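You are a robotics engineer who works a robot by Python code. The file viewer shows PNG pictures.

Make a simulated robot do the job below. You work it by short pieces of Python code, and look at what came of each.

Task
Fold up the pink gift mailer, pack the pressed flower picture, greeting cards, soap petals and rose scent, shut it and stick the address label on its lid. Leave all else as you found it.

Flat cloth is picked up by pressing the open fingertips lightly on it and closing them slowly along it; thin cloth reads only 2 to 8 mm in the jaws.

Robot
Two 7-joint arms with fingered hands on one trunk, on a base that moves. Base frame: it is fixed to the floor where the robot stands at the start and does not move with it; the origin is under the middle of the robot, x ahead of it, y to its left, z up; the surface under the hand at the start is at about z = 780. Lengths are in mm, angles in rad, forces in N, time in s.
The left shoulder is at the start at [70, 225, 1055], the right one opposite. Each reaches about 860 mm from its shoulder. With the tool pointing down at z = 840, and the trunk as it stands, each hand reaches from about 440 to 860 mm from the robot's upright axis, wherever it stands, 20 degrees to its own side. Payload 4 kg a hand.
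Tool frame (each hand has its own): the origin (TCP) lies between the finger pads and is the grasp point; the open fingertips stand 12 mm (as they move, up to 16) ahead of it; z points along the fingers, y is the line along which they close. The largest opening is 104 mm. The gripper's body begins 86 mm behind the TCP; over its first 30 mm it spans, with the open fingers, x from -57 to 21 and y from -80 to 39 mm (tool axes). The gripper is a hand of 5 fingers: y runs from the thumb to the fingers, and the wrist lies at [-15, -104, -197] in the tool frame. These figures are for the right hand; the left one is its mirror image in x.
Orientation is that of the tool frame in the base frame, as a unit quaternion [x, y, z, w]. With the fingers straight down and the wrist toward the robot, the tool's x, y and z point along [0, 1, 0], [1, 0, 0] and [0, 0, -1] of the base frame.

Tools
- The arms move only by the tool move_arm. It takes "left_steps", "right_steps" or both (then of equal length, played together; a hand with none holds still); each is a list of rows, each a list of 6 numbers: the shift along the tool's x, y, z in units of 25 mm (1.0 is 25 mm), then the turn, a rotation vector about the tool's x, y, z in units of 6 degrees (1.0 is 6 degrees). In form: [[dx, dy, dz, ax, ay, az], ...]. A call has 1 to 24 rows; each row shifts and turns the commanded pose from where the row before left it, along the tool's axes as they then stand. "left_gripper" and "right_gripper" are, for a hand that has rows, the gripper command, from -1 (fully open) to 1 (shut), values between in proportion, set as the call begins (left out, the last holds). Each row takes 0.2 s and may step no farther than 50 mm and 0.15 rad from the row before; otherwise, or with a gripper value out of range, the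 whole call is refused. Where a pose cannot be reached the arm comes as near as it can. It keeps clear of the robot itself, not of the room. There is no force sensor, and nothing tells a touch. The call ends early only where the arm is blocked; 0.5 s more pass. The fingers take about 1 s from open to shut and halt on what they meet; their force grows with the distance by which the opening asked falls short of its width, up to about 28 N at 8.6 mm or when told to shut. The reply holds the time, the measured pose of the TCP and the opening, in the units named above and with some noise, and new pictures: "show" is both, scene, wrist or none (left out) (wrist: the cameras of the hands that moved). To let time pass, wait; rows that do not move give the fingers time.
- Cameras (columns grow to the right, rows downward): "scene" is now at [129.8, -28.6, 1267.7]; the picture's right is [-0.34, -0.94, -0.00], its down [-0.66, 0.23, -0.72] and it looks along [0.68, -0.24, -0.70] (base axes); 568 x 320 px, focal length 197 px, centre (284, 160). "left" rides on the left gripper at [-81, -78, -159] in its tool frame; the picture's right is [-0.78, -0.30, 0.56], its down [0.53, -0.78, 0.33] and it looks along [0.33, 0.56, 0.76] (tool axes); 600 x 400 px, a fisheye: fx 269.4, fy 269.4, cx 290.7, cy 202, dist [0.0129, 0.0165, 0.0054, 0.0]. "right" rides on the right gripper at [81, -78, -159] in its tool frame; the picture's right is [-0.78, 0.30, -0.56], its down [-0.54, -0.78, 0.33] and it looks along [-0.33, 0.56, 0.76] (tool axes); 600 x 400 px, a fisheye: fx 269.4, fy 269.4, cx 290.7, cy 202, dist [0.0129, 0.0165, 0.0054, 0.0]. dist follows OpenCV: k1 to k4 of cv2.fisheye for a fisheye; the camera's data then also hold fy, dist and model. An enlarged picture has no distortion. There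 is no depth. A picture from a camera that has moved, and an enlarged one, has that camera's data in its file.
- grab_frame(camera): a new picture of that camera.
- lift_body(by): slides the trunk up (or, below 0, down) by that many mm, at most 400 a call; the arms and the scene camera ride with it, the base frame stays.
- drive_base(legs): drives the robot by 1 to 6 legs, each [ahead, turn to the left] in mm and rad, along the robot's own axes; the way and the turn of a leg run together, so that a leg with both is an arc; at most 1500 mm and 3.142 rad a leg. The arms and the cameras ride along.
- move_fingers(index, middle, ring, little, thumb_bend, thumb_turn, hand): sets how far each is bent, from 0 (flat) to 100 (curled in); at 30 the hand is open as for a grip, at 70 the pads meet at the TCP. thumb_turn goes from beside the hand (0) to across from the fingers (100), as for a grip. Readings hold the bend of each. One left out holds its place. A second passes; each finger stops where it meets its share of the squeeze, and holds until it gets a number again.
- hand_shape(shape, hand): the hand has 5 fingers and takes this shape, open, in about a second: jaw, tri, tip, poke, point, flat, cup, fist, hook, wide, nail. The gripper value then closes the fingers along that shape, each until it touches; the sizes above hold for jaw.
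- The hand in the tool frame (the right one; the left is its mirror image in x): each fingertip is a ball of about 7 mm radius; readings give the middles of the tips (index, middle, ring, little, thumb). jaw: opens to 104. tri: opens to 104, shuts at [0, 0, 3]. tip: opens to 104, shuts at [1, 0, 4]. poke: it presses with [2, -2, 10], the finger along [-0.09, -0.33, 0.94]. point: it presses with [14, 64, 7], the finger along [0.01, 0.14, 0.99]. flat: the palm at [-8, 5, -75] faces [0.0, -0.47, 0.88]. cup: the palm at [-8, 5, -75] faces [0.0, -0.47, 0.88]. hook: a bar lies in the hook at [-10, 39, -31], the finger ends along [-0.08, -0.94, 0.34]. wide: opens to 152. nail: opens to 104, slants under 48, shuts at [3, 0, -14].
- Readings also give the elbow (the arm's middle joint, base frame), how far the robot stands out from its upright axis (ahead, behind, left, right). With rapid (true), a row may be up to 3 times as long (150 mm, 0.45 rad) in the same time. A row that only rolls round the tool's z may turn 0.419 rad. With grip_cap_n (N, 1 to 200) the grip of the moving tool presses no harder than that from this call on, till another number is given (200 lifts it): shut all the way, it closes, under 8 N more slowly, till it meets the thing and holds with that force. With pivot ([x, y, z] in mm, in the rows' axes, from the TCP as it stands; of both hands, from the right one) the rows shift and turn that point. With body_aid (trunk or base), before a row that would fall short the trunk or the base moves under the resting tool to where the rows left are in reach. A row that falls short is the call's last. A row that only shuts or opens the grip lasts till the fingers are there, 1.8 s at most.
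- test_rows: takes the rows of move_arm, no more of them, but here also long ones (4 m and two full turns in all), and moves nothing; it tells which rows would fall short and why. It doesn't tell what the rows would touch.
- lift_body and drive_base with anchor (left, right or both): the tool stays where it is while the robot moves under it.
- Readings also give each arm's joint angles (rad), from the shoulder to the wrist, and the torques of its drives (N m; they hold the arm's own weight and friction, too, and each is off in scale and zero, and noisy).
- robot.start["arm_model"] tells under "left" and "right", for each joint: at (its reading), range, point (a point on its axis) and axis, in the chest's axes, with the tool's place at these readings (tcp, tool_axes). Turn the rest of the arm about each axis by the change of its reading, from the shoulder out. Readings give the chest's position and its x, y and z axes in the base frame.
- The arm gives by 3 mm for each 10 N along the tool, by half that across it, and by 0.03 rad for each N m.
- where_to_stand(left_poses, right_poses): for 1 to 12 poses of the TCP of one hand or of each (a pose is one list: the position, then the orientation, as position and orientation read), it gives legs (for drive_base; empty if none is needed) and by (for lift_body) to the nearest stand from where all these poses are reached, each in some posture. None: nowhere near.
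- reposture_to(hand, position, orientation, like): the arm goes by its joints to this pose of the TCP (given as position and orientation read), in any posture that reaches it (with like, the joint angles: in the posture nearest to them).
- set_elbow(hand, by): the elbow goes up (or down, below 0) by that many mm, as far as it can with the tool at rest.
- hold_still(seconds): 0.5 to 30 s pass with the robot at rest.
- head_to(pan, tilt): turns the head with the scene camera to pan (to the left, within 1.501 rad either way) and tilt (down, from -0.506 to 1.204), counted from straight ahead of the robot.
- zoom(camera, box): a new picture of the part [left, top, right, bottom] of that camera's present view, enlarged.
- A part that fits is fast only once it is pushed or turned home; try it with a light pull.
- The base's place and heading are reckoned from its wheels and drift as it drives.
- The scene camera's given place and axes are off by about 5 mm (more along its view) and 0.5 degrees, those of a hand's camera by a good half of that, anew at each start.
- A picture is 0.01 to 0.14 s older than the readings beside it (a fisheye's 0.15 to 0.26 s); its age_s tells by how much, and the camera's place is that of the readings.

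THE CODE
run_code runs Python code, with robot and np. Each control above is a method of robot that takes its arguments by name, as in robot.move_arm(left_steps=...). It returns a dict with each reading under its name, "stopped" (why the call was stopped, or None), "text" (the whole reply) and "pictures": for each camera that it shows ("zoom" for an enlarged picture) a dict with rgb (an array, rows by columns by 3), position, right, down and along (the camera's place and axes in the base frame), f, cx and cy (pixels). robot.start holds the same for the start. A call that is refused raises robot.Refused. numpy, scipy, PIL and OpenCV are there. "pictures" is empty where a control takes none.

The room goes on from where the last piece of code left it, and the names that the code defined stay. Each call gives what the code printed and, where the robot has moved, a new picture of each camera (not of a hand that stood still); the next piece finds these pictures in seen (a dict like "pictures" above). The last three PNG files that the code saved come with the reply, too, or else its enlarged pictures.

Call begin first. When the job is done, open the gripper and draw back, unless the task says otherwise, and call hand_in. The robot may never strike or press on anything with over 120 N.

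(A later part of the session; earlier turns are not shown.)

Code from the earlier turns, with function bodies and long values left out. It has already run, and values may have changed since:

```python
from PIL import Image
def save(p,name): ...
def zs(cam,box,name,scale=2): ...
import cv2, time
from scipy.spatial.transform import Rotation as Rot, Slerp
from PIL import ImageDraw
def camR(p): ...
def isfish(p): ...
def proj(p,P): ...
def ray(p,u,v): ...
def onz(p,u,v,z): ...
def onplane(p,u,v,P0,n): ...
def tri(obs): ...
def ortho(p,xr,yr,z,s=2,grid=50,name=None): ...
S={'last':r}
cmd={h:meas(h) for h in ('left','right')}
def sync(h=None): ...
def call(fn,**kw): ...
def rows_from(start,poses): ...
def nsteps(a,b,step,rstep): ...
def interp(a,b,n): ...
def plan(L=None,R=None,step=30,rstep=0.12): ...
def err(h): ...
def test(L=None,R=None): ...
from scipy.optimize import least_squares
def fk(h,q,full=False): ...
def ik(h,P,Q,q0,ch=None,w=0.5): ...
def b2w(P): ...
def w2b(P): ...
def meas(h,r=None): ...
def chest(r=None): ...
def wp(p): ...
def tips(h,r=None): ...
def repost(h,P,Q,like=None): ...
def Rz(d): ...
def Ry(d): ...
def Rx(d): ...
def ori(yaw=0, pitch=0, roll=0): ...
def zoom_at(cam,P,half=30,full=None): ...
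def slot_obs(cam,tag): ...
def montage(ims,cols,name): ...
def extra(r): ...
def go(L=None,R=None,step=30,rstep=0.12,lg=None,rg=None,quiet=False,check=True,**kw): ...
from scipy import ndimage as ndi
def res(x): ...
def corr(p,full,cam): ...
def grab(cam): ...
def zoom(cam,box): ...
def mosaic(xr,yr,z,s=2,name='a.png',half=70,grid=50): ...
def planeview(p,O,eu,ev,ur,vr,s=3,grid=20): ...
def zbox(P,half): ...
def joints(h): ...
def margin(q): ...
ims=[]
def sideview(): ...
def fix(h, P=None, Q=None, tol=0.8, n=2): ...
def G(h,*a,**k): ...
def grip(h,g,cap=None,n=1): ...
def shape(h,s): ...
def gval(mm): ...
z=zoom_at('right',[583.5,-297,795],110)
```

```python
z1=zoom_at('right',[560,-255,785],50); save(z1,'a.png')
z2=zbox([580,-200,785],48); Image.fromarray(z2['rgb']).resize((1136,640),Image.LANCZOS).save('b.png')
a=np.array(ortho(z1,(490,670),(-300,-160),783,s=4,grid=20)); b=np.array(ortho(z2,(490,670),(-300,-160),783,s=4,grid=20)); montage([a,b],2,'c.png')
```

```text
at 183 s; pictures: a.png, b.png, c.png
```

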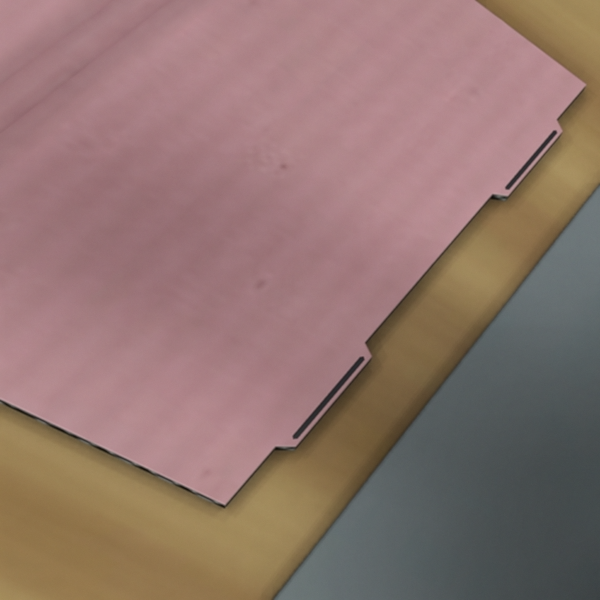

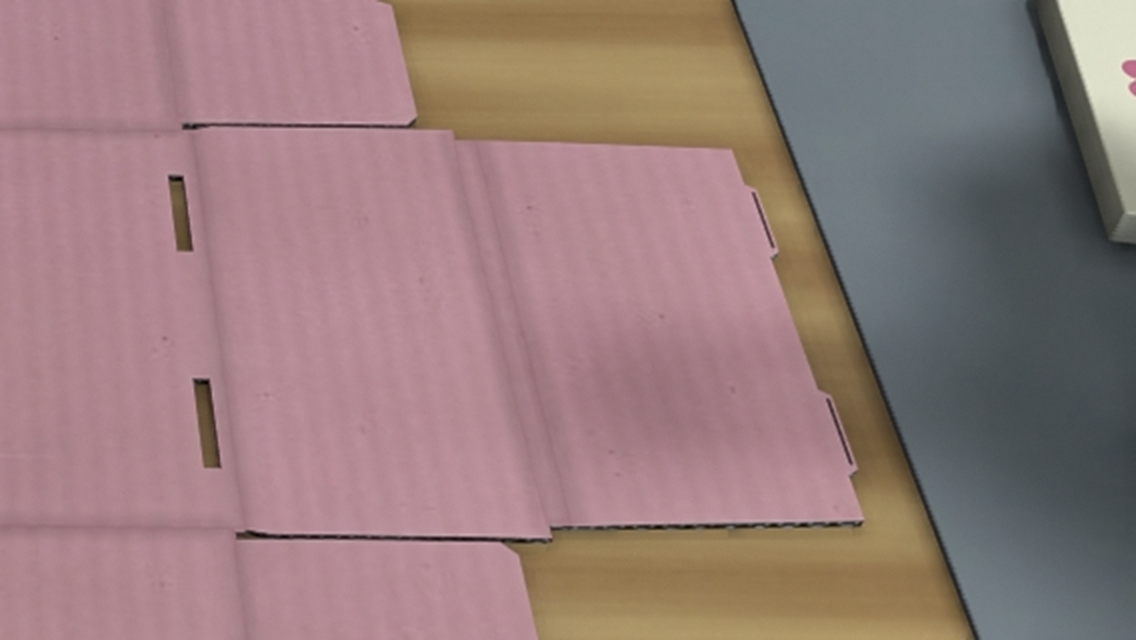

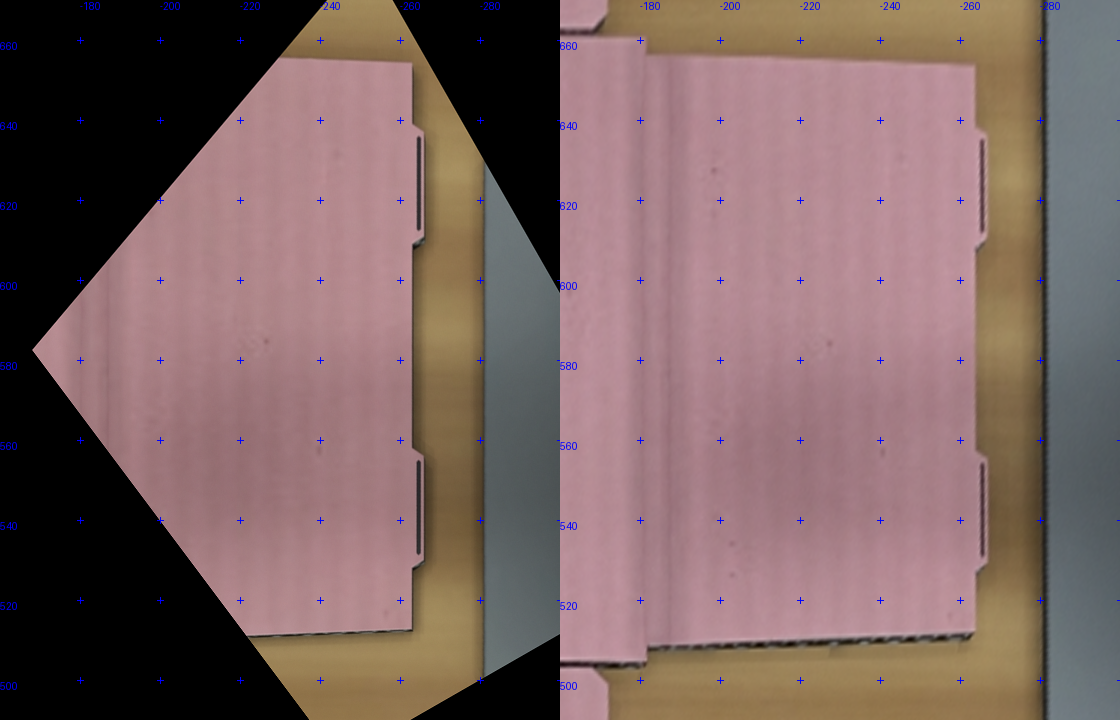

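```python
PAN={}
def addp(n,par,hp,ax,poly): PAN[n]=dict(par=par,hp=np.array(list(hp)+[0.]),ax=np.array(list(ax)+[0.]),poly=np.array([list(q)+[0.] for q in poly]))
addp('base',None,(0,0),(1,0),[(-76,-118.5),(76,-118.5),(76,118.5),(-76,118.5)])
addp('front','base',(-76,0),(0,1),[(-76,-115.5),(-155,-115.5),(-155,-10),(-147,-7),(-144,0),(-147,7),(-155,10),(-155,115.5),(-76,115.5)])
addp('back','base',(76,0),(0,-1),[(76,-115.5),(154,-115.5),(154,115.5),(76,115.5)])
addp('lid','back',(154,0),(0,-1),[(154,-107.5),(304,-107.5),(304,107.5),(154,107.5)])
addp('tuck','lid',(304,0),(0,-1),[(304,-102.5),(356,-102.5),(370,-97),(376,-82),(376,82),(370,97),(356,102.5),(304,102.5)])
for n,s_ in (('L',1),('R',-1)):
    m=lambda pts:[(a,s_*b) for a,b in pts]
    addp('fe'+n,'front',(0,s_*114.5),(s_,0),m([(-79,114.5),(-79,184),(-83,187.5),(-137,187.5),(-149,163),(-153,114.5)]))
    addp('be'+n,'back',(0,s_*114.5),(s_,0),m([(79,114.5),(79,184),(83,187.5),(137,187.5),(149,163),(152,114.5)]))
    addp('du'+n,'lid',(0,s_*106.5),(s_,0),m([(156,106.5),(158,120),(165,134),(180,150),(200,165),(220,176),(274,176),(297,106.5)]))
    addp('out'+n,'base',(0,s_*118),(s_,0),m([(-78,118),(-78,196.5),(78,196.5),(78,118)]))
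    addp('st'+n,'out'+n,(0,s_*196.5),(s_,0),m([(-74,196.5),(-74,202.5),(74,202.5),(74,196.5)]))
    addp('in'+n,'st'+n,(0,s_*202.5),(s_,0),m([(-74,202.5),(-71,279.5),(-55,279.5),(-54,282),(-27,282),(-26,279.5),(26,279.5),(27,282),(54,282),(55,279.5),(71,279.5),(74,202.5)]))
BX=dict(x=583.,y=15.7,z=783.,yaw=0.,pitch=0.,roll=0.,**{k:0. for k in PAN if k!='base'})
def ptf(n,B):
    p=PAN[n]
    if p['par'] is None: return (Rz(B['yaw'])*Ry(B['pitch'])*Rx(B['roll'])).as_matrix(),np.array([B['x'],B['y'],B['z']])
    R,t=ptf(p['par'],B); Ri=Rot.from_rotvec(p['ax']*np.radians(B[n])).as_matrix()
    return R@Ri,t+R@(p['hp']-Ri@p['hp'])
def bp(n,pt,B=None,**o):
    B=dict(B or BX,**o); R,t=ptf(n,B); pt=np.asarray(pt,float)
    if pt.shape[-1]==2: pt=np.concatenate([pt,np.zeros(pt.shape[:-1]+(1,))],-1)
    return pt@R.T+t
def overlay(p,B=None,k=2,name=None,only=None):
    B=B or BX; I=Image.fromarray(p['rgb']); I=I.resize((I.width*k,I.height*k),Image.LANCZOS); d=ImageDraw.Draw(I)
    for n in (only or PAN):
        V=bp(n,PAN[n]['poly'],B); V=np.r_[V,V[:1]]
        V=np.concatenate([np.linspace(V[i],V[i+1],6) for i in range(len(V)-1)])
        uv=(proj(p,V)+0.5*OFFPX)*k; d.line([tuple(x) for x in uv],fill=(0,255,255),width=1)
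    if name: I.save(name)
    return np.array(I)
OFFPX=1
def pdist(n,P,B):
    R,t=ptf(n,B); q=(np.atleast_2d(P)-t)@R; poly=PAN[n]['poly'][:,:2].astype(np.float32)
    d=np.array([-cv2.pointPolygonTest(poly,(float(a),float(b)),True) for a,b in q[:,:2]])
    return np.hypot(np.maximum(d,0),np.maximum(np.abs(q[:,2]+0.75)-0.75,0))
MCP=np.array([[12,31,-81],[-9,34,-84],[-27,30,-81],[-44,22,-84.]])
def handsph(h,ft=None):
    ft=np.array(S['last'][h+'_fingertips'] if ft is None else ft,float).copy()
    if h=='left': ft[:,0]*=-1
    out=[]
    def seg(a,b,r,n,tag):
        for t in np.linspace(0,1,n): out.append((np.array(a)*(1-t)+np.array(b)*t,r,tag))
    for i in range(4):
        a=MCP[i]; b=ft[i]; l1,l2=((46,44),(49,46),(46,44),(40,38))[i]; d=np.linalg.norm(b-a); u=(b-a)/d
        if d<60: l2=30
        if d<l1+l2:
            x=(l1*l1-l2*l2+d*d)/(2*d); nrm=np.array([0,u[2],-u[1]]); pip=a+u*x+nrm*np.sqrt(max(l1*l1-x*x,0))
        else: pip=a+(b-a)*l1/(l1+l2)
        seg(a,pip,9,6,'f%d'%i); seg(pip,b,7.5,7,'f%d'%i)
    tb=np.array([10,-28,-98.]); b=ft[4]; d=np.linalg.norm(b-tb); u=(b-tb)/d; l1,l2=49,60
    x=min((l1*l1-l2*l2+d*d)/(2*d),l1); nrm=np.array([0,-u[2],u[1]]); mp=tb+u*x+nrm*np.sqrt(max(l1*l1-x*x,0))
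    seg(tb,mp*0.8+tb*0.2,15,4,'th'); seg(mp,b,8,8,'th')
    for x in (6,-15,-38): seg([x,22,-87],[x*0.6-6,-52,-118],16,6,'palm')
    seg([-15,-66,-145],[-15,-104,-197],40,3,'wrist'); out.append((np.array([88,-86,-172.]),34,'cam'))
    C=np.array([o[0] for o in out]); 
    if h=='left': C[:,0]*=-1
    return C,np.array([o[1] for o in out]),[o[2] for o in out]
def clear(h,pose,B=None,ft=None,lim=6,table=True):
    B=B or BX; C,r,tag=handsph(h,ft); P=pose[0]+pose[1].apply(C); out={}
    for n in PAN:
        d=pdist(n,P,B)-r
        for t in set(tag):
            m=min(d[i] for i in range(len(tag)) if tag[i]==t)
            if m<lim: out[n+':'+t]=round(float(m),1)
    if table:
        dx=np.maximum(TAB['x0']-P[:,0],0); dy=np.maximum(P[:,1]-TAB['y1'],0); dz=np.maximum(P[:,2]-781.5,0); d=np.sqrt(dx**2+dy**2+dz**2)-r
        i=np.argmin(d)
        if d[i]<lim: out['table:'+tag[i]]=round(float(d[i]),1)
    return out
TAB=dict(x0=408.,y1=295.)
def hh(pl,pr,fl=None,fr=None):
    A,ra,ta=handsph('left',fl); Bq,rb,tb=handsph('right',fr); A=pl[0]+pl[1].apply(A); Bq=pr[0]+pr[1].apply(Bq)
    D=np.linalg.norm(A[:,None]-Bq[None],axis=2)-ra[:,None]-rb[None]; i,j=np.unravel_index(D.argmin(),D.shape); return round(float(D.min())),ta[i],tb[j]
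def at(h,P,Q,f=0,ft=None):
    ft=np.array(S['last'][h+'_fingertips'] if ft is None else ft,float)
    o=ft[f] if isinstance(f,int) else ft[list(f)].mean(0)
    return (np.asarray(P,float)-Q.apply(o),Q)
def look(P=None,half=110,name='a.png',ov=True,k=2):
    z=zbox([BX['x']+30,BX['y'],820] if P is None else P,half)
    if ov: overlay(z,name=name,k=k)
    else: Image.fromarray(z['rgb']).resize((568*k,320*k),Image.LANCZOS).save(name)
    return z
z=look([650,15,783])
```

```text
at 183 s; pictures: a.png
```

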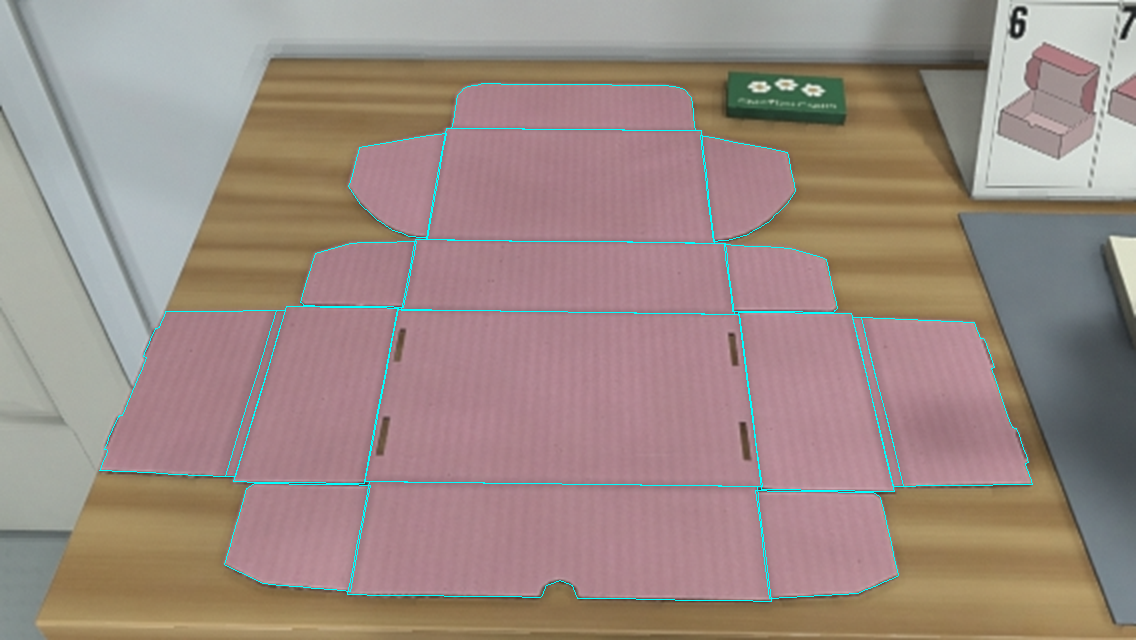

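```python
G('right',([500,-330,930],ori(0)))
shape('left','tri')
G('left',([660,16,880],ori(-30)),g=-0.8); fix('left')
G('left',([660,16,802],ori(-30)),step=15); fix('left')
for zz in np.arange(800,788.9,-1.5):
    r=G('left',([660,16,zz],ori(-30)),quiet=True,check=False)
    t=tips('left'); print(zz,meas('left')[0],t[[0,1,4],2],r['left_joint torques'])
```

```text
right at [ 500.36 -329.86  929.2 ] err [ 0.36  0.14 -0.8 ] [-0.38 -0.16  0.23] open 78.2
left at [660.48  15.97 882.2 ] err [ 0.48 -0.03  2.2 ] [ 0.32 -0.18  0.42] open 91.9
left at [658.63  17.66 798.2 ] err [-1.37  1.66 -3.8 ] [-0.06  0.41 -0.3 ] open 91.9
800.0 [660.49  15.21 800.2 ] [795.94 796.05 797.2 ] [17.03, -2.09, 4.12, -0.93, -0.42, 0.69, 0.1]
798.5 [660.17  15.18 798.6 ] [794.34 794.45 795.6 ] [17.06, -2.0, 4.0, -0.46, -0.44, 0.71, 0.13]
797.0 [661.07  15.14 796.4 ] [792.14 792.25 793.4 ] [16.87, -1.95, 4.23, -1.01, -0.51, 0.63, 0.14]
795.5 [660.52  13.91 795.8 ] [791.54 791.65 792.8 ] [17.08, -2.11, 3.96, -0.83, -0.42, 0.73, 0.08]
794.0 [660.8   16.22 794.3 ] [790.16 792.   791.16] [16.83, -0.9, 3.64, -0.22, -0.47, 0.6, 0.08]
792.5 [661.07  16.12 794.7 ] [790.32 791.01 791.84] [14.6, -1.62, 3.1, -0.25, -0.25, 0.41, 0.15]
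791.0 [661.16  16.16 794.  ] [790.08 790.8  790.65] [13.41, -1.97, 2.09, 0.38, 0.1, 0.32, 0.12]
789.5 [662.43  16.51 793.1 ] [789.27 789.34 789.69] [12.82, -2.65, 2.93, -0.7, 0.04, 0.24, -0.04]
at 196 s; pictures: scene, right, left
```

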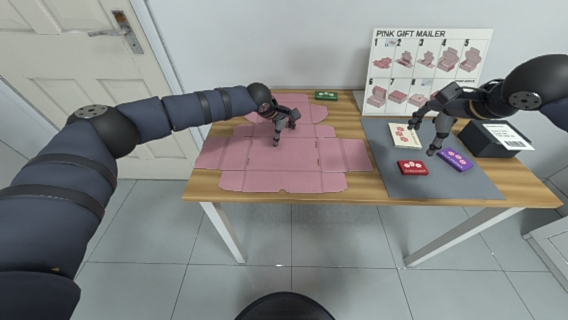

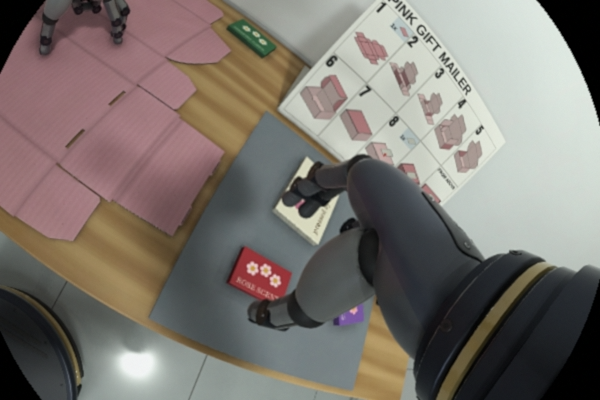

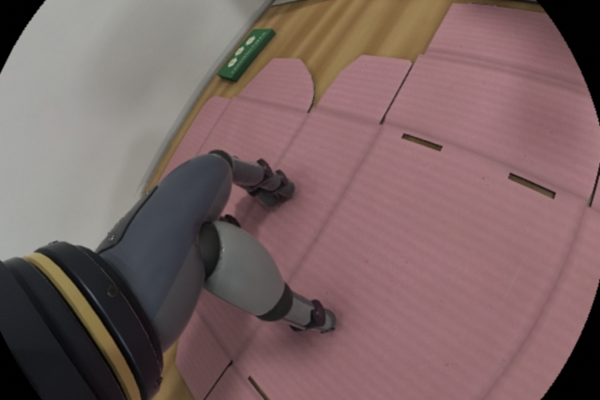

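```python
G('left',([600,16,790],ori(-30)),step=6)
print(tips('left')[[0,1,4]],S['last']['left_joint torques'])
BX['x']=523
z=look([600,15,783])
```

```text
left at [602.95  14.82 794.3 ] err [ 2.95 -1.18  4.3 ] [-0.03 -0.65 -0.19] open 92.7
[[645.06 -20.07 790.6 ]
 [652.87  -2.87 790.87]
 [555.71  42.32 790.85]] [12.12, -1.56, 2.54, 0.92, 0.64, -0.22, -0.01]
at 198 s; pictures: scene, left, a.png
```

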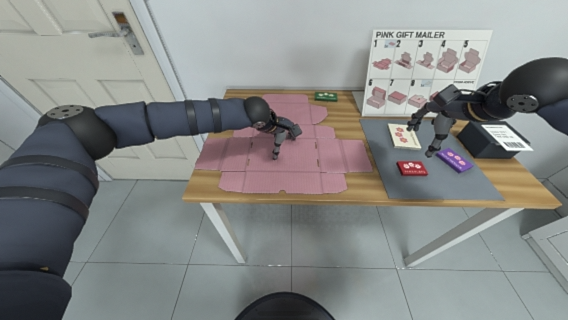

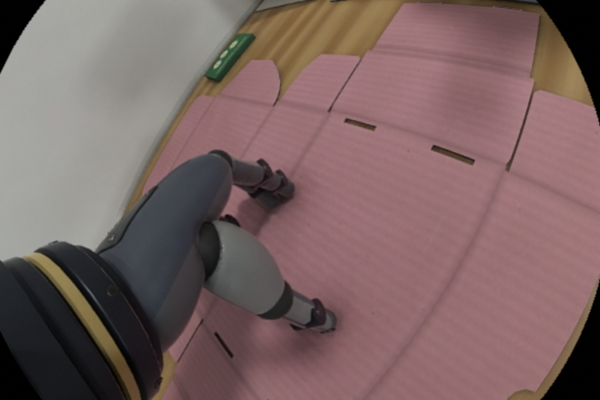

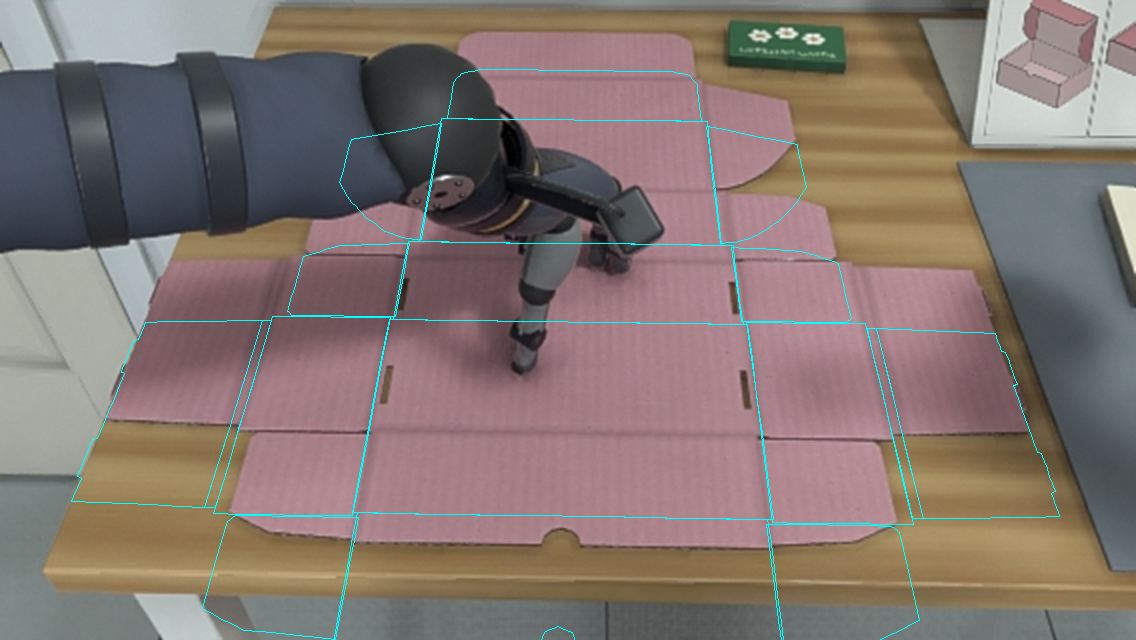

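```python
BX['x']=583
G('left',([600,16,850],ori(-30)),step=15)
shape('left','flat'); call('hold_still',seconds=1); print(S['last']['left_fingertips'])
Q=ori(-10,3)
G('left',at('left',[690,16,810],Q,1)); fix('left'); print(tips('left'))
G('left',at('left',[690,16,795],Q,1),step=8); fix('left'); print(tips('left'),S['last']['left_joint torques'])
p0=cmd['left'][0].copy()
for dz in (3,6,9,12):
    r=G('left',(p0-[0,0,dz],Q),quiet=True); print(dz,meas('left')[0]-p0,tips('left')[:,2],r['left_joint torques'])
G('left',(p0-[20,0,12],Q),step=5); print(tips('left'),S['last']['left_joint torques'])
z=look([600,15,783])
```

```text
left at [601.9   15.44 850.  ] err [ 1.9  -0.56  0.  ] [ 0.25  0.07 -0.19] open 92.7
[[-11.5, 95.8, -24.3], [11.0, 105.3, -20.7], [32.3, 97.9, -23.3], [54.6, 75.2, -36.2], [-40.0, 57.0, -46.8]]
left at [588.11  23.52 781.1 ] err [ 2.51  0.28 -2.72] [ 0.45  0.25 -0.34] open 95.9
[[673.82  -5.64 811.53]
 [688.95  13.77 808.21]
 [684.53  36.72 811.24]
 [665.54  62.82 822.97]
 [630.11 -26.91 832.26]]
left at [583.19  23.51 769.2 ] err [-1.57 -0.38 -0.37] [ 0.17 -0.11 -0.34] open 95.9
[[677.22  -2.19 799.15]
 [691.14  18.01 794.51]
 [686.52  40.95 797.36]
 [667.31  66.96 808.92]
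 [632.68 -23.   818.9 ]] [14.96, -1.26, 4.31, 0.35, -0.96, 0.36, 0.09]
3 [ 0.88  1.48 -3.67] [795.35 791.51 794.36 805.92 815.9 ] [15.3, -2.19, 4.6, -0.22, -0.95, 0.38, 0.14]
6 [ 0.73  0.1  -5.37] [793.72 789.93 792.81 804.39 814.18] [14.82, -2.26, 4.11, -0.15, -0.95, 0.32, 0.11]
9 [ 0.68  1.94 -8.47] [790.98 788.23 789.99 801.44 811.35] [13.87, -1.77, 3.74, 0.14, -0.72, 0.2, 0.1]
12 [ 1.03  0.89 -9.07] [790.8  788.28 789.82 801.16 810.99] [13.28, -1.16, 3.25, 0.37, -0.51, 0.14, 0.17]
left at [566.37  24.88 759.7 ] err [1.61 0.98 2.13] [-0.4  -0.83  0.16] open 95.9
[[657.48  -1.65 790.82]
 [672.    18.75 787.94]
 [666.59  40.4  789.44]
 [647.24  66.45 800.68]
 [612.47 -23.49 810.44]] [12.37, -1.77, 3.14, 1.43, 0.02, 0.18, 0.03]
at 209 s; pictures: scene, left, a.png
```

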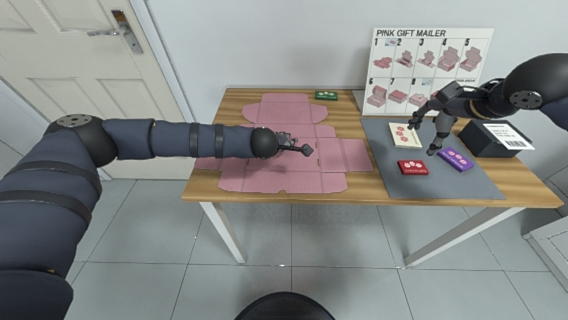

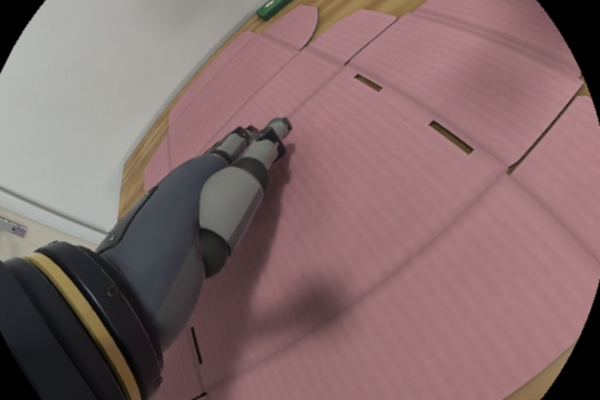

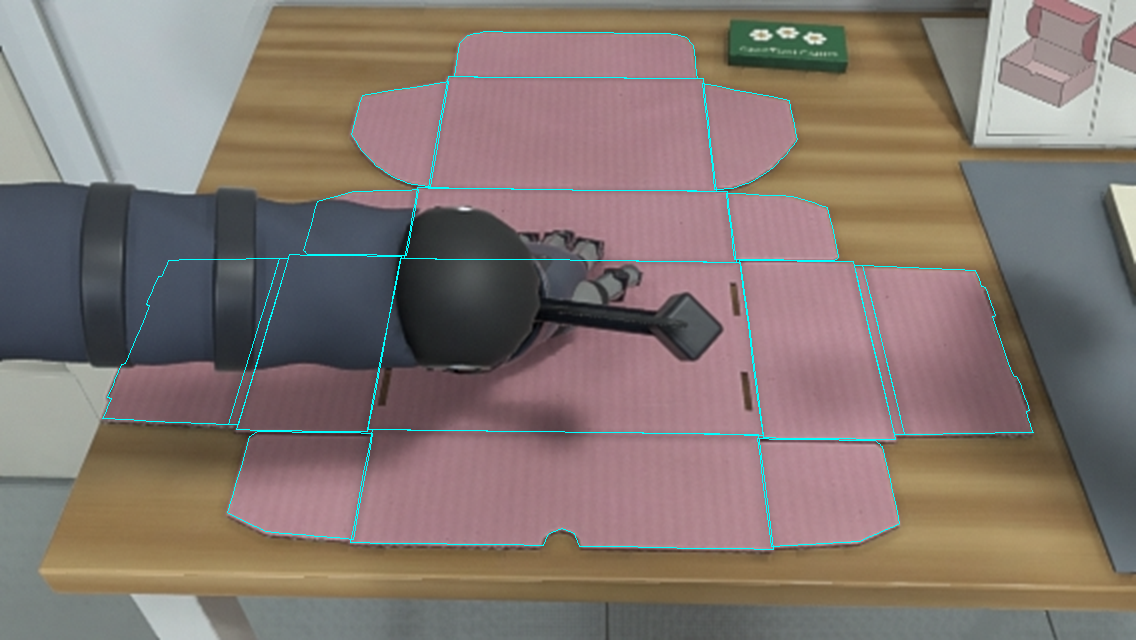

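```python
G('left',(cmd['left'][0]+[0,0,60],Q),step=15)
G('left',([600,255,880],ori(0)))
shape('left','poke'); shape('right','poke'); call('hold_still',seconds=1)
print(S['last']['left_fingertips'],S['last']['right_fingertips'])
QL=ori(0,5); QR=ori(0,5)
go(L=at('left',[675,255,830],QL),R=at('right',[675,-224,830],QR)); fix('left'); fix('right')
go(L=at('left',[675,255,795],QL),R=at('right',[675,-224,795],QR),step=10); fix('left'); fix('right')
print(tips('left')[0],tips('right')[0],S['last']['left_joint torques'],S['last']['right_joint torques'])
pl,pr=cmd['left'][0].copy(),cmd['right'][0].copy()
for dz in (3,5,7,8.5):
    r=go(L=(pl-[0,0,dz],QL),R=(pr-[0,0,dz],QR),quiet=True); print(dz,tips('left')[0],tips('right')[0],r['left_joint torques'],r['right_joint torques'])
go(L=(pl-[35,0,8.5],QL),R=(pr-[35,0,8.5],QR),step=4); print(tips('left')[0],tips('right')[0])
z=look([600,15,783])
```

```text
left at [565.12  24.97 817.5 ] err [ 0.36  1.08 -0.07] [-0.16 -0.15  0.16] open 95.9
left at [599.64 257.45 880.5 ] err [-0.36  2.45  0.5 ] [-0.09 -0.35 -0.02] open 95.9
[[-1.5, 0.4, 2.8], [8.8, -4.2, -47.5], [25.3, -7.1, -55.4], [37.9, -9.0, -61.8], [-7.0, -4.1, -41.1]] [[1.8, -0.2, 2.9], [-9.0, -4.1, -47.2], [-24.5, -6.7, -54.4], [-37.4, -8.2, -61.9], [7.0, -3.1, -41.1]]
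left at [674.37 257.85 832.4 ] err [ 0.01  1.35 -0.35] [-0.   -0.06  0.04] open 0.1
right at [ 674.39 -224.66  832.  ] err [-0.55  1.14 -0.91] [-0.12  0.01  0.45] open 0.0
left at [673.02 257.68 796.5 ] err [-1.34  1.18 -1.25] [-0.   -0.06  0.04] open 0.1
right at [ 675.18 -224.21  797.3 ] err [ 0.23  1.59 -0.61] [-0.09  0.01 -0.12] open 0.0
[674.68 254.88 797.05] [ 675.55 -223.36  794.39] [15.21, -1.44, 4.23, -0.58, -0.63, 0.48, 0.03] [13.64, 0.01, 10.34, -0.02, -0.52, 0.39, 0.12]
3 [675.3  254.72 791.55] [ 675.8  -224.9   793.19] [15.3, -1.71, 4.62, -0.9, -0.65, 0.57, 0.1] [13.58, 1.23, 10.15, -0.12, -0.5, 0.52, 0.06]
5 [674.86 255.95 790.65] [ 675.48 -225.91  790.79] [14.9, -1.6, 4.33, -0.44, -0.66, 0.58, 0.07] [13.4, -0.07, 10.08, -0.15, -0.5, 0.53, 0.1]
7 [675.94 255.01 790.05] [ 675.01 -224.37  789.89] [15.09, -0.68, 4.28, 0.08, -0.69, 0.53, 0.1] [13.52, 0.03, 10.22, -0.04, -0.42, 0.48, 0.02]
8.5 [674.63 255.74 789.05] [ 675.69 -225.16  788.29] [14.55, -0.59, 4.57, -0.5, -0.51, 0.6, 0.04] [13.56, 0.46, 10.24, 0.06, -0.46, 0.5, 0.07]
left at [638.94 257.47 791.9 ] err [-0.42  0.97  2.65] [-0.06 -0.15  0.04] open 0.1
right at [ 641.09 -226.61  792.2 ] err [ 1.15 -0.81  2.79] [-0.05 -0.15 -0.22] open 0.0
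[637.34 254.87 789.65] [ 642.34 -224.42  789.6 ]
at 227 s; pictures: scene, right, left, a.png
```

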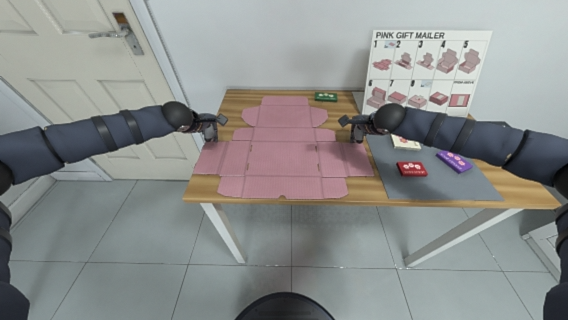

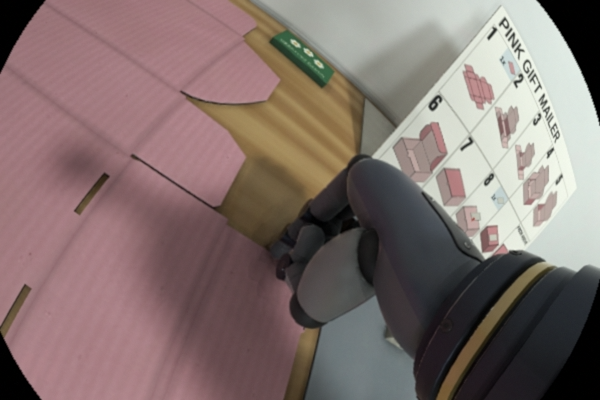

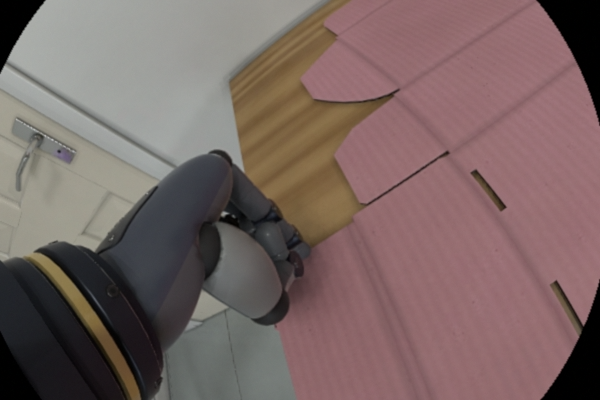

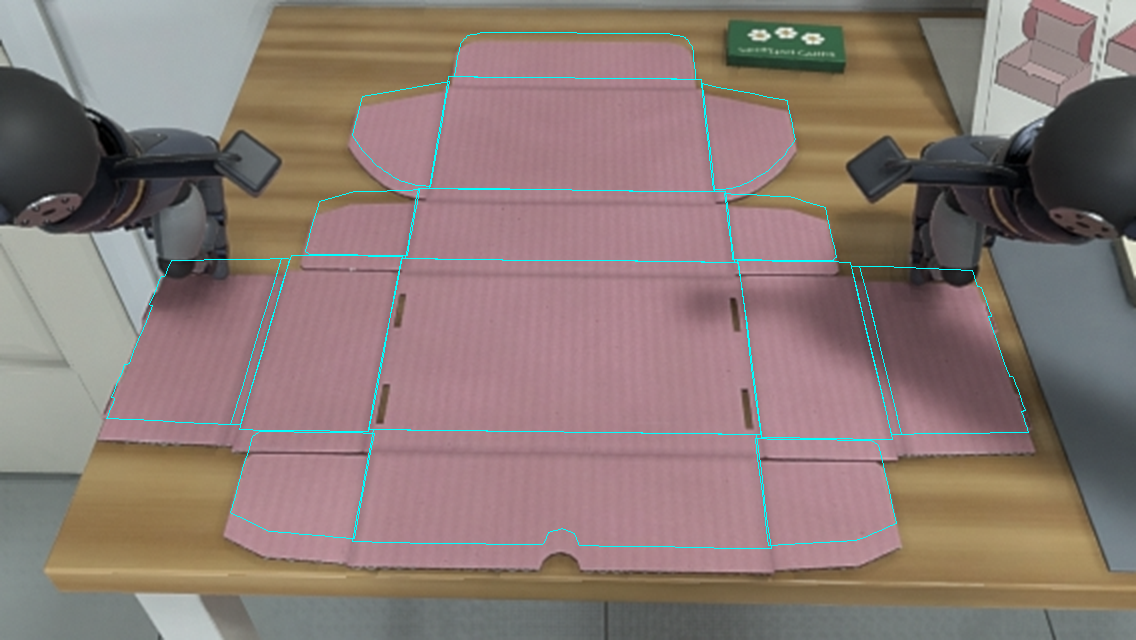

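```python
go(L=(pl-[83,0,8.5],QL),R=(pr-[83,0,8.5],QR),step=4); print(tips('left')[0],tips('right')[0])
go(L=[(pl-[78,0,5],QL),(pl-[78,0,-70],QL)],R=[(pr-[78,0,5],QR),(pr-[78,0,-70],QR)],step=15)
def find_slots(z,B=None):
    B=B or BX; out=[]
    for a,b in ((40.4,111.85),(-40.4,111.85),(40.4,-111.85),(-40.4,-111.85)):
        P=bp('base',(a,b),B); I=np.array(ortho(z,(P[0]-30,P[0]+30),(P[1]-20,P[1]+20),P[2],s=4,grid=0)).astype(float)
        mask=ndi.binary_closing(I[...,2]<0.62*np.median(I[...,2]),iterations=2); lab,n=ndi.label(mask); best=None
        for j in range(n):
            yy,xx=np.nonzero(lab==j+1); L_=(yy.max()-yy.min())/4
            if 27<L_<36 and 1200<len(yy)<3200: best=np.array([P[0]+30-(np.percentile(yy,2)+np.percentile(yy,98))/8,P[1]+20-xx.mean()/4])
        if best is not None: out.append(((a,b),best))
    return out
def fit_base(z):
    o=find_slots(z)
    if len(o)<2: print('slots found',o); return
    f=lambda v:np.concatenate([bp('base',a,x=v[0],y=v[1],yaw=v[2])[:2]-b for a,b in o])
    s_=least_squares(f,[BX['x'],BX['y'],BX['yaw']]); BX['x'],BX['y'],BX['yaw']=map(float,s_.x); print('base',s_.x,len(o),'slots, res',np.abs(s_.fun).max().round(1))
BX['x']=518
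z=zbox([560,15,783],110); fit_base(z); overlay(z,name='a.png');
```

```text
left at [590.53 257.98 792.6 ] err [-0.83  1.48  3.35] [-0.06 -0.15  0.04] open 0.1
right at [ 591.53 -225.74  791.3 ] err [-0.41  0.06  1.89] [-0.06 -0.15 -0.12] open 0.0
[592.8  256.08 788.59] [ 592.78 -223.55  788.7 ]
left at [593.86 258.37 866.5 ] err [-2.5   1.87 -1.25] [-0.   -0.06  0.04] open 0.1
right at [ 598.79 -227.76  869.4 ] err [ 1.84 -1.96  1.49] [-0.09  0.01 -0.12] open 0.0
base [523.75  16.86  -0.13] 4 slots, res 0.2
at 231 s; pictures: scene, right, left, a.png
```

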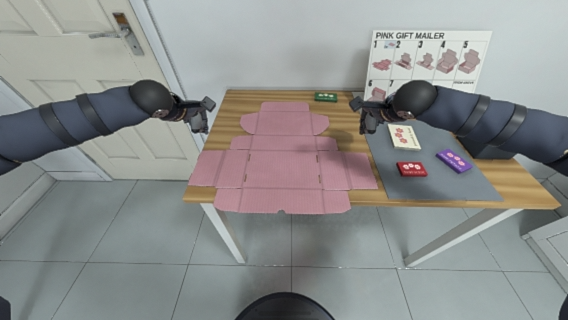

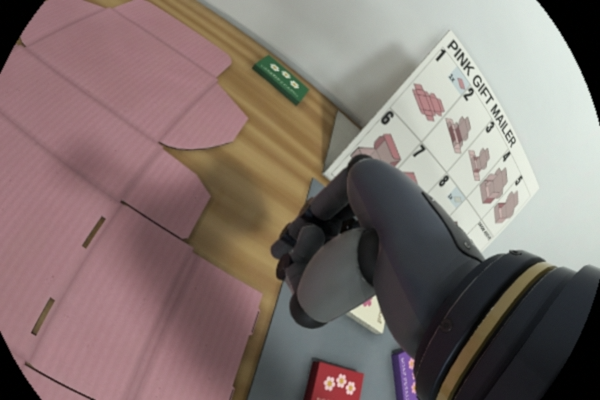

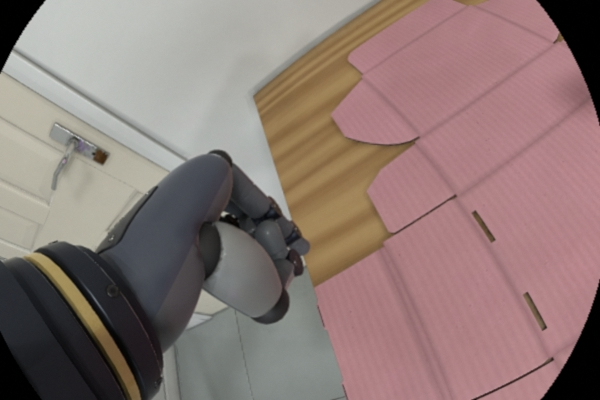

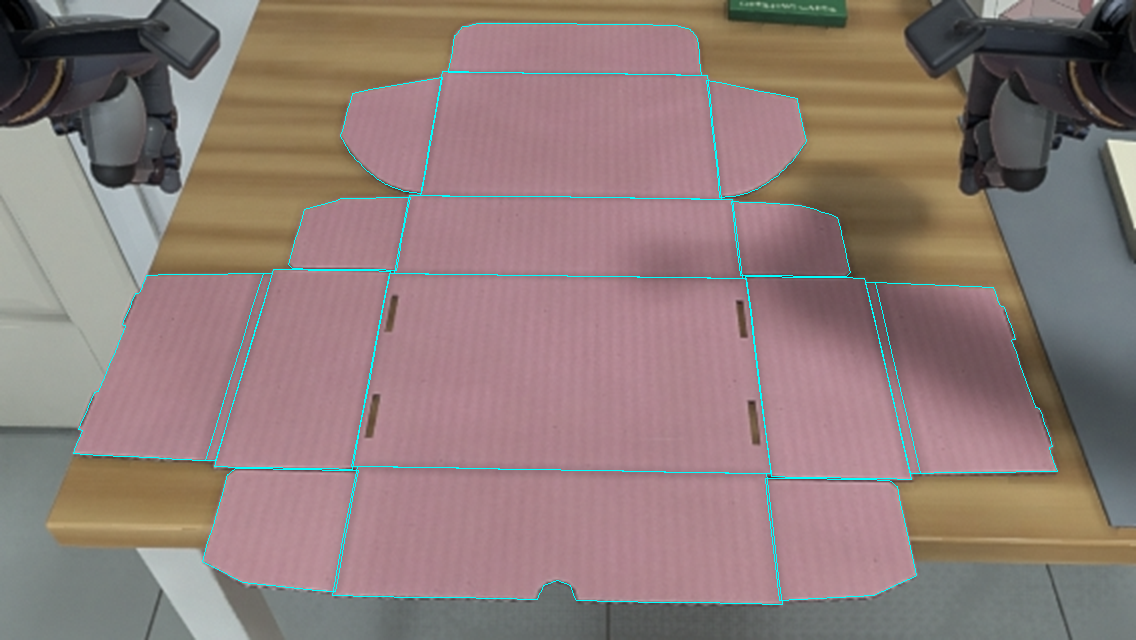

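```python
go(L=([540,270,900],ori(0)),R=([540,-270,900],ori(0)))
r=call('drive_base',legs=[[-120,0]]); sync(); print(r['robot x, y, heading'],chest()[0])
call('head_to',pan=0,tilt=0.85)
z=zbox([560,15,783],100); fit_base(z)
shape('left','tri'); shape('right','point'); call('hold_still',seconds=1)
print(S['last']['right_fingertips'])
QH=ori(-80,0); hold=([BX['x']+15,BX['y']+30,794.0],QH)
QF=ori(25,45)
def arc(n,pt,ang,off=8.5,**o):
    # point pt (flat coords) of panel n, 'off' behind its inner face, with its hinge at ang
    o[n]=ang; return bp(n,[pt[0],pt[1],-off],**o)
for a in (-15,0,30,60,90,120):
    ps=at('right',arc('front',(-76-66,-35),a),QF); print(a,ps[0],hh(hold,ps),clear('right',ps,dict(BX,front=max(a,0))),clear('left',hold,dict(BX,front=max(a,0))), ik('right',*ps,joints('right')))
print(ik('left',*hold,joints('left')))
```

```text
left at [539.01 271.33 901.4 ] err [-0.99  1.33  1.4 ] [-0.12 -0.19 -0.18] open 0.1
right at [ 539.   -271.43  902.2 ] err [-1.   -1.43  2.2 ] [ 0.23 -0.28 -0.28] open 0.0
[91.5, 471.0, -0.404] [-120.47   -2.21 1059.9 ]
base [524.75  17.83  -0.15] 4 slots, res 0.3
[[14.0, 61.6, 0.6], [-9.6, -7.7, -56.9], [-24.8, -8.8, -62.1], [-37.6, -10.3, -67.0], [17.6, 30.6, -26.9]]
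-15 [353.16 -48.1  714.57] (143, 'f0', 'f0') {'front:f0': -1.5} {'base:th': 1.3, 'base:f0': -0.5, 'base:f1': -0.7, 'table:f1': 0.8} (array([ 0.92,  0.76, -1.89,  2.08, -0.86, -1.12,  1.91]), np.float64(0.006514502225332063))
0 [348.72 -48.09 731.37] (144, 'f0', 'f0') {'front:f0': -6.7} {'base:th': 1.3, 'base:f0': -0.5, 'base:f1': -0.7, 'table:f1': 0.8} (array([ 0.92,  0.79, -1.86,  2.14, -0.83, -1.12,  1.85]), np.float64(0.0064076233105333285))
30 [353.31 -48.1  765.51] (138, 'f0', 'f0') {'front:f0': -3.4} {'base:th': 1.3, 'base:f0': -0.5, 'base:f1': -0.7, 'table:f1': 0.8} (array([ 0.93,  0.82, -1.78,  2.22, -0.73, -1.1 ,  1.76]), np.float64(0.006239862626763372))
60 [374.35 -48.15 792.77] (114, 'f0', 'f0') {'front:f0': -0.5} {'base:th': 1.3, 'base:f0': -0.5, 'base:f1': -0.7, 'table:f1': 0.8} (array([ 0.95,  0.84, -1.67,  2.23, -0.62, -1.05,  1.68]), np.float64(0.006092035668139711))
90 [406.22 -48.23 805.87] (82, 'f0', 'f0') {'front:f0': -0.5} {'base:th': 1.3, 'base:f0': -0.5, 'base:f1': -0.7, 'table:f1': 0.8} (array([ 0.96,  0.83, -1.58,  2.17, -0.53, -0.96,  1.64]), np.float64(0.006073169460509778))
120 [440.35 -48.32 801.27] (49, 'f0', 'f0') {'front:f0': -0.5} {'base:th': 1.3, 'base:f0': -0.5, 'base:f1': -0.7, 'table:f1': 0.8} (array([ 0.95,  0.79, -1.51,  2.06, -0.5 , -0.87,  1.63]), np.float64(0.0063841398525046325))
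(array([ 1.3 ,  0.25, -1.2 ,  0.86,  1.68, -1.22, -0.94]), np.float64(0.00923886646211005))
at 239 s; pictures: scene, right, left, 381_zoom.png
```

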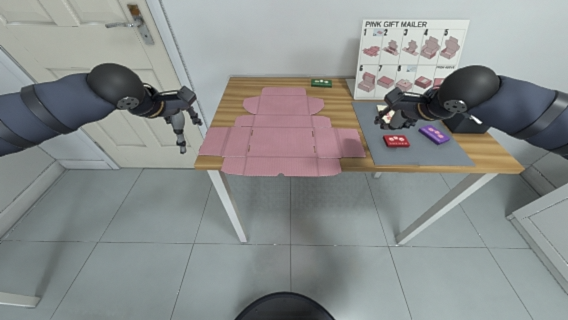

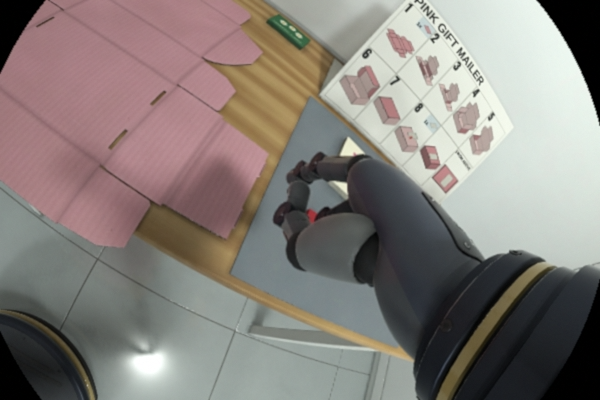

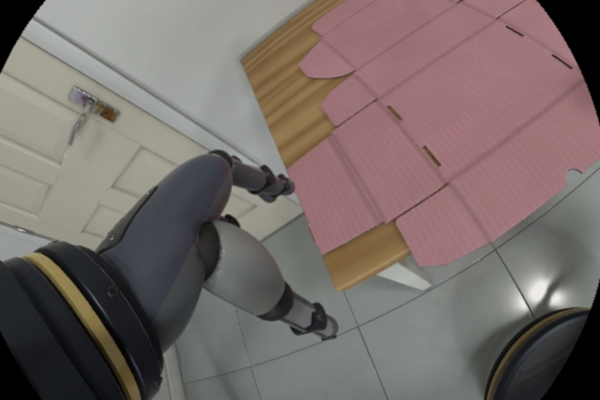

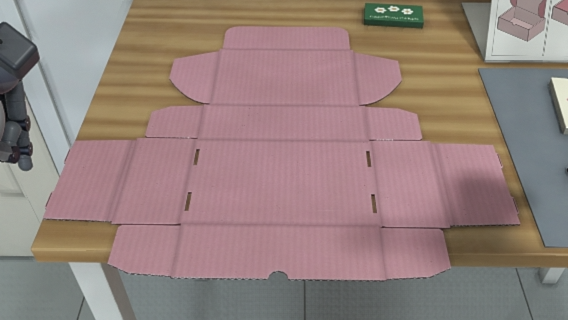

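```python
TAB['x0']+=1; TAB['y1']+=1
G('left',(hold[0]+[0,0,60],QH),g=-0.8); fix('left')
G('left',(hold[0]+[0,0,8],QH),step=15); fix('left')
G('left',(hold[0]-[0,0,3],QH),step=4); print(tips('left')[[0,1,4]])
st=at('right',arc('front',(-76-66,-35),-22),QF)
G('right',[([380,-200,880],ori(10,25)),(st[0]+[-45,-20,70],QF),(st[0]+[-45,-10,0],QF),st]); fix('right')
print(tips('right')[0],S['last']['right_joint torques'])
for a0 in (0,20,40,60):
    G('right',[at('right',arc('front',(-76-66,-35),a),QF) for a in np.arange(a0-15,a0+1,5)],quiet=True)
    print(a0,tips('right')[0],S['last']['right_joint torques'])
BX['front']=60
z=look([500,15,800],80)
```

```text
Traceback (most recent call last):
  File "code12", line 5, in go
    P=plan(L,R,step,rstep); n=len(next(iter(P.values())))
  File "code6", line 31, in plan
    n=max(nsteps(cur[k],tg[k],step,rstep) for k in W)
  File "code6", line 31, in <genexpr>
    n=max(nsteps(cur[k],tg[k],step,rstep) for k in W)
          ~~~~~~^^^^^^^^^^^^^^^^^^^^^^^^^
  File "code6", line 20, in nsteps
    return max(1,int(np.ceil(np.linalg.norm(np.asarray(b[0])-a[0])/step-1e-6)),int(np.ceil((a[1].inv()*b[1]).magnitude()/rstep-1e-6)))
                                            ~~~~~~~~~~~~~~~~^~~~~
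ValueError: operands could not be broadcast together with shapes (6,) (3,)
at 239 s; pictures: none, as the robot has not moved
```

```python
hold=(np.array(hold[0]),QH)
G('left',(hold[0]+[0,0,60],QH),g=-0.8); fix('left')
G('left',(hold[0]+[0,0,8],QH),step=15); fix('left')
G('left',(hold[0]-[0,0,3],QH),step=4); print(tips('left')[[0,1,4]])
st=at('right',arc('front',(-76-66,-35),-22),QF)
G('right',[([380,-200,880],ori(10,25)),(st[0]+[-45,-20,70],QF),(st[0]+[-45,-10,0],QF),st]); fix('right')
print(tips('right')[0],S['last']['right_joint torques'])
for a0 in (0,20,40,60):
    G('right',[at('right',arc('front',(-76-66,-35),a),QF) for a in np.arange(a0-15,a0+1,5)],quiet=True)
    print(a0,tips('right')[0],S['last']['right_joint torques'])
BX['front']=60
z=look([500,15,800],80)
```

```text
left at [540.98  45.19 854.9 ] err [ 1.23 -2.64  0.9 ] [ 0.04  0.25 -0.3 ] open 95.7
left at [539.63  49.19 799.7 ] err [-0.12  1.36 -2.3 ] [0.04 0.25 0.04] open 95.5
left at [540.57  50.04 794.4 ] err [0.82 2.22 3.4 ] [-0.23 -0.43 -0.08] open 95.4
[[540.67  -2.56 789.01]
 [558.69  -1.22 791.74]
 [531.67 104.51 791.12]]
right at [359.16 -47.71 705.5 ] err [ 2.45  0.39 -1.76] [-0.08  0.08  0.01] open 0.0
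[391.12 -18.92 751.94] [8.23, 4.04, 7.2, 3.41, -0.79, -0.1, 0.13]
0 [382.92 -18.21 776.44] [8.77, 3.77, 8.0, 4.12, -1.13, -0.24, 0.17]
20 [383.3  -18.23 797.01] [9.37, 3.49, 9.24, 4.1, -1.23, -0.31, 0.18]
40 [392.95 -18.98 821.2 ] [9.77, 3.84, 10.37, 3.26, -1.34, -0.37, 0.31]
60 [407.53 -19.81 833.73] [10.97, 2.28, 10.85, 2.92, -1.24, -0.47, 0.14]
at 257 s; pictures: scene, right, left, a.png
```

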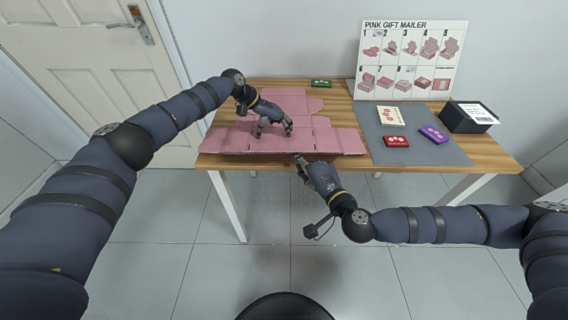

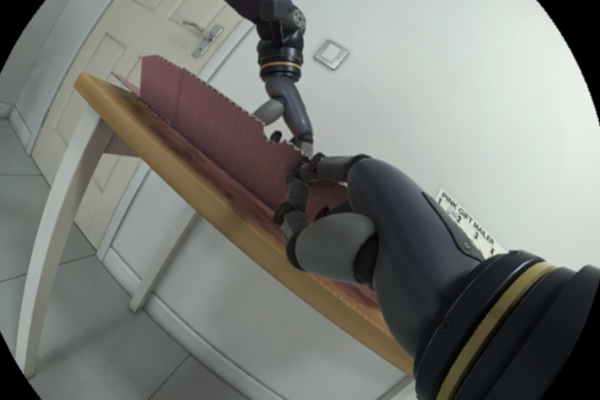

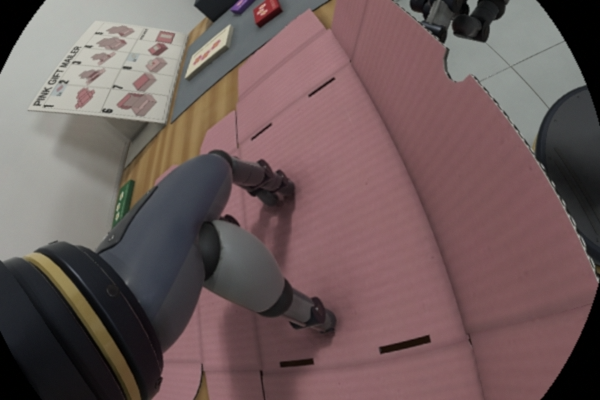

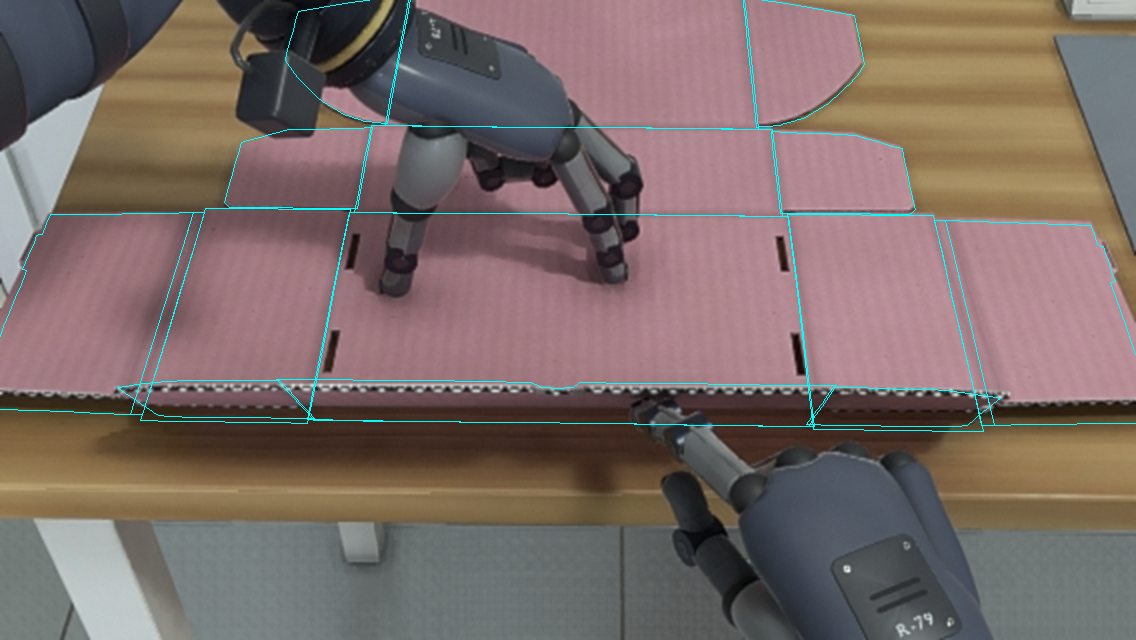

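```python
print(tips('left')[[0,1,4]],S['last']['left_joint torques'])
G('left',(hold[0]-[0,0,5],QH),step=4); print(tips('left')[[0,1,4]],S['last']['left_joint torques'])
G('right',[at('right',arc('front',(-76-66,-35),a),QF) for a in np.arange(65,91,5)],quiet=True)
print(tips('right')[0],S['last']['right_joint torques'])
BX['front']=90
z=look([500,15,800],80,'a.png')
G('right',[at('right',arc('front',(-76-66,-35),a),QF) for a in np.arange(85,14,-5)],quiet=True)
print(tips('right')[0],S['last']['right_joint torques'])
call('hold_still',seconds=1)
BX['front']=60
z=look([500,15,800],80,'b.png')
```

```text
[[541.08  -6.68 794.23]
 [558.76  -4.29 792.95]
 [530.26 100.61 794.56]] [11.88, -2.74, 0.43, 0.92, -0.13, -0.41, 0.06]
left at [540.27  47.28 797.2 ] err [ 0.52 -0.55  8.2 ] [-0.3  -0.57 -0.08] open 94.1
[[540.95  -6.94 794.09]
 [558.64  -4.66 792.76]
 [530.79 100.42 793.92]] [10.26, -2.24, 0.32, 0.47, -0.27, -0.38, -0.15]
[438.83 -17.2  856.84] [10.75, 2.4, 10.94, 2.02, -0.96, -0.35, 0.15]
[381.1  -19.1  788.92] [7.32, 3.03, 6.99, 3.58, -0.83, -0.05, 0.09]
at 264 s; pictures: scene, right, left, a.png, b.png
```

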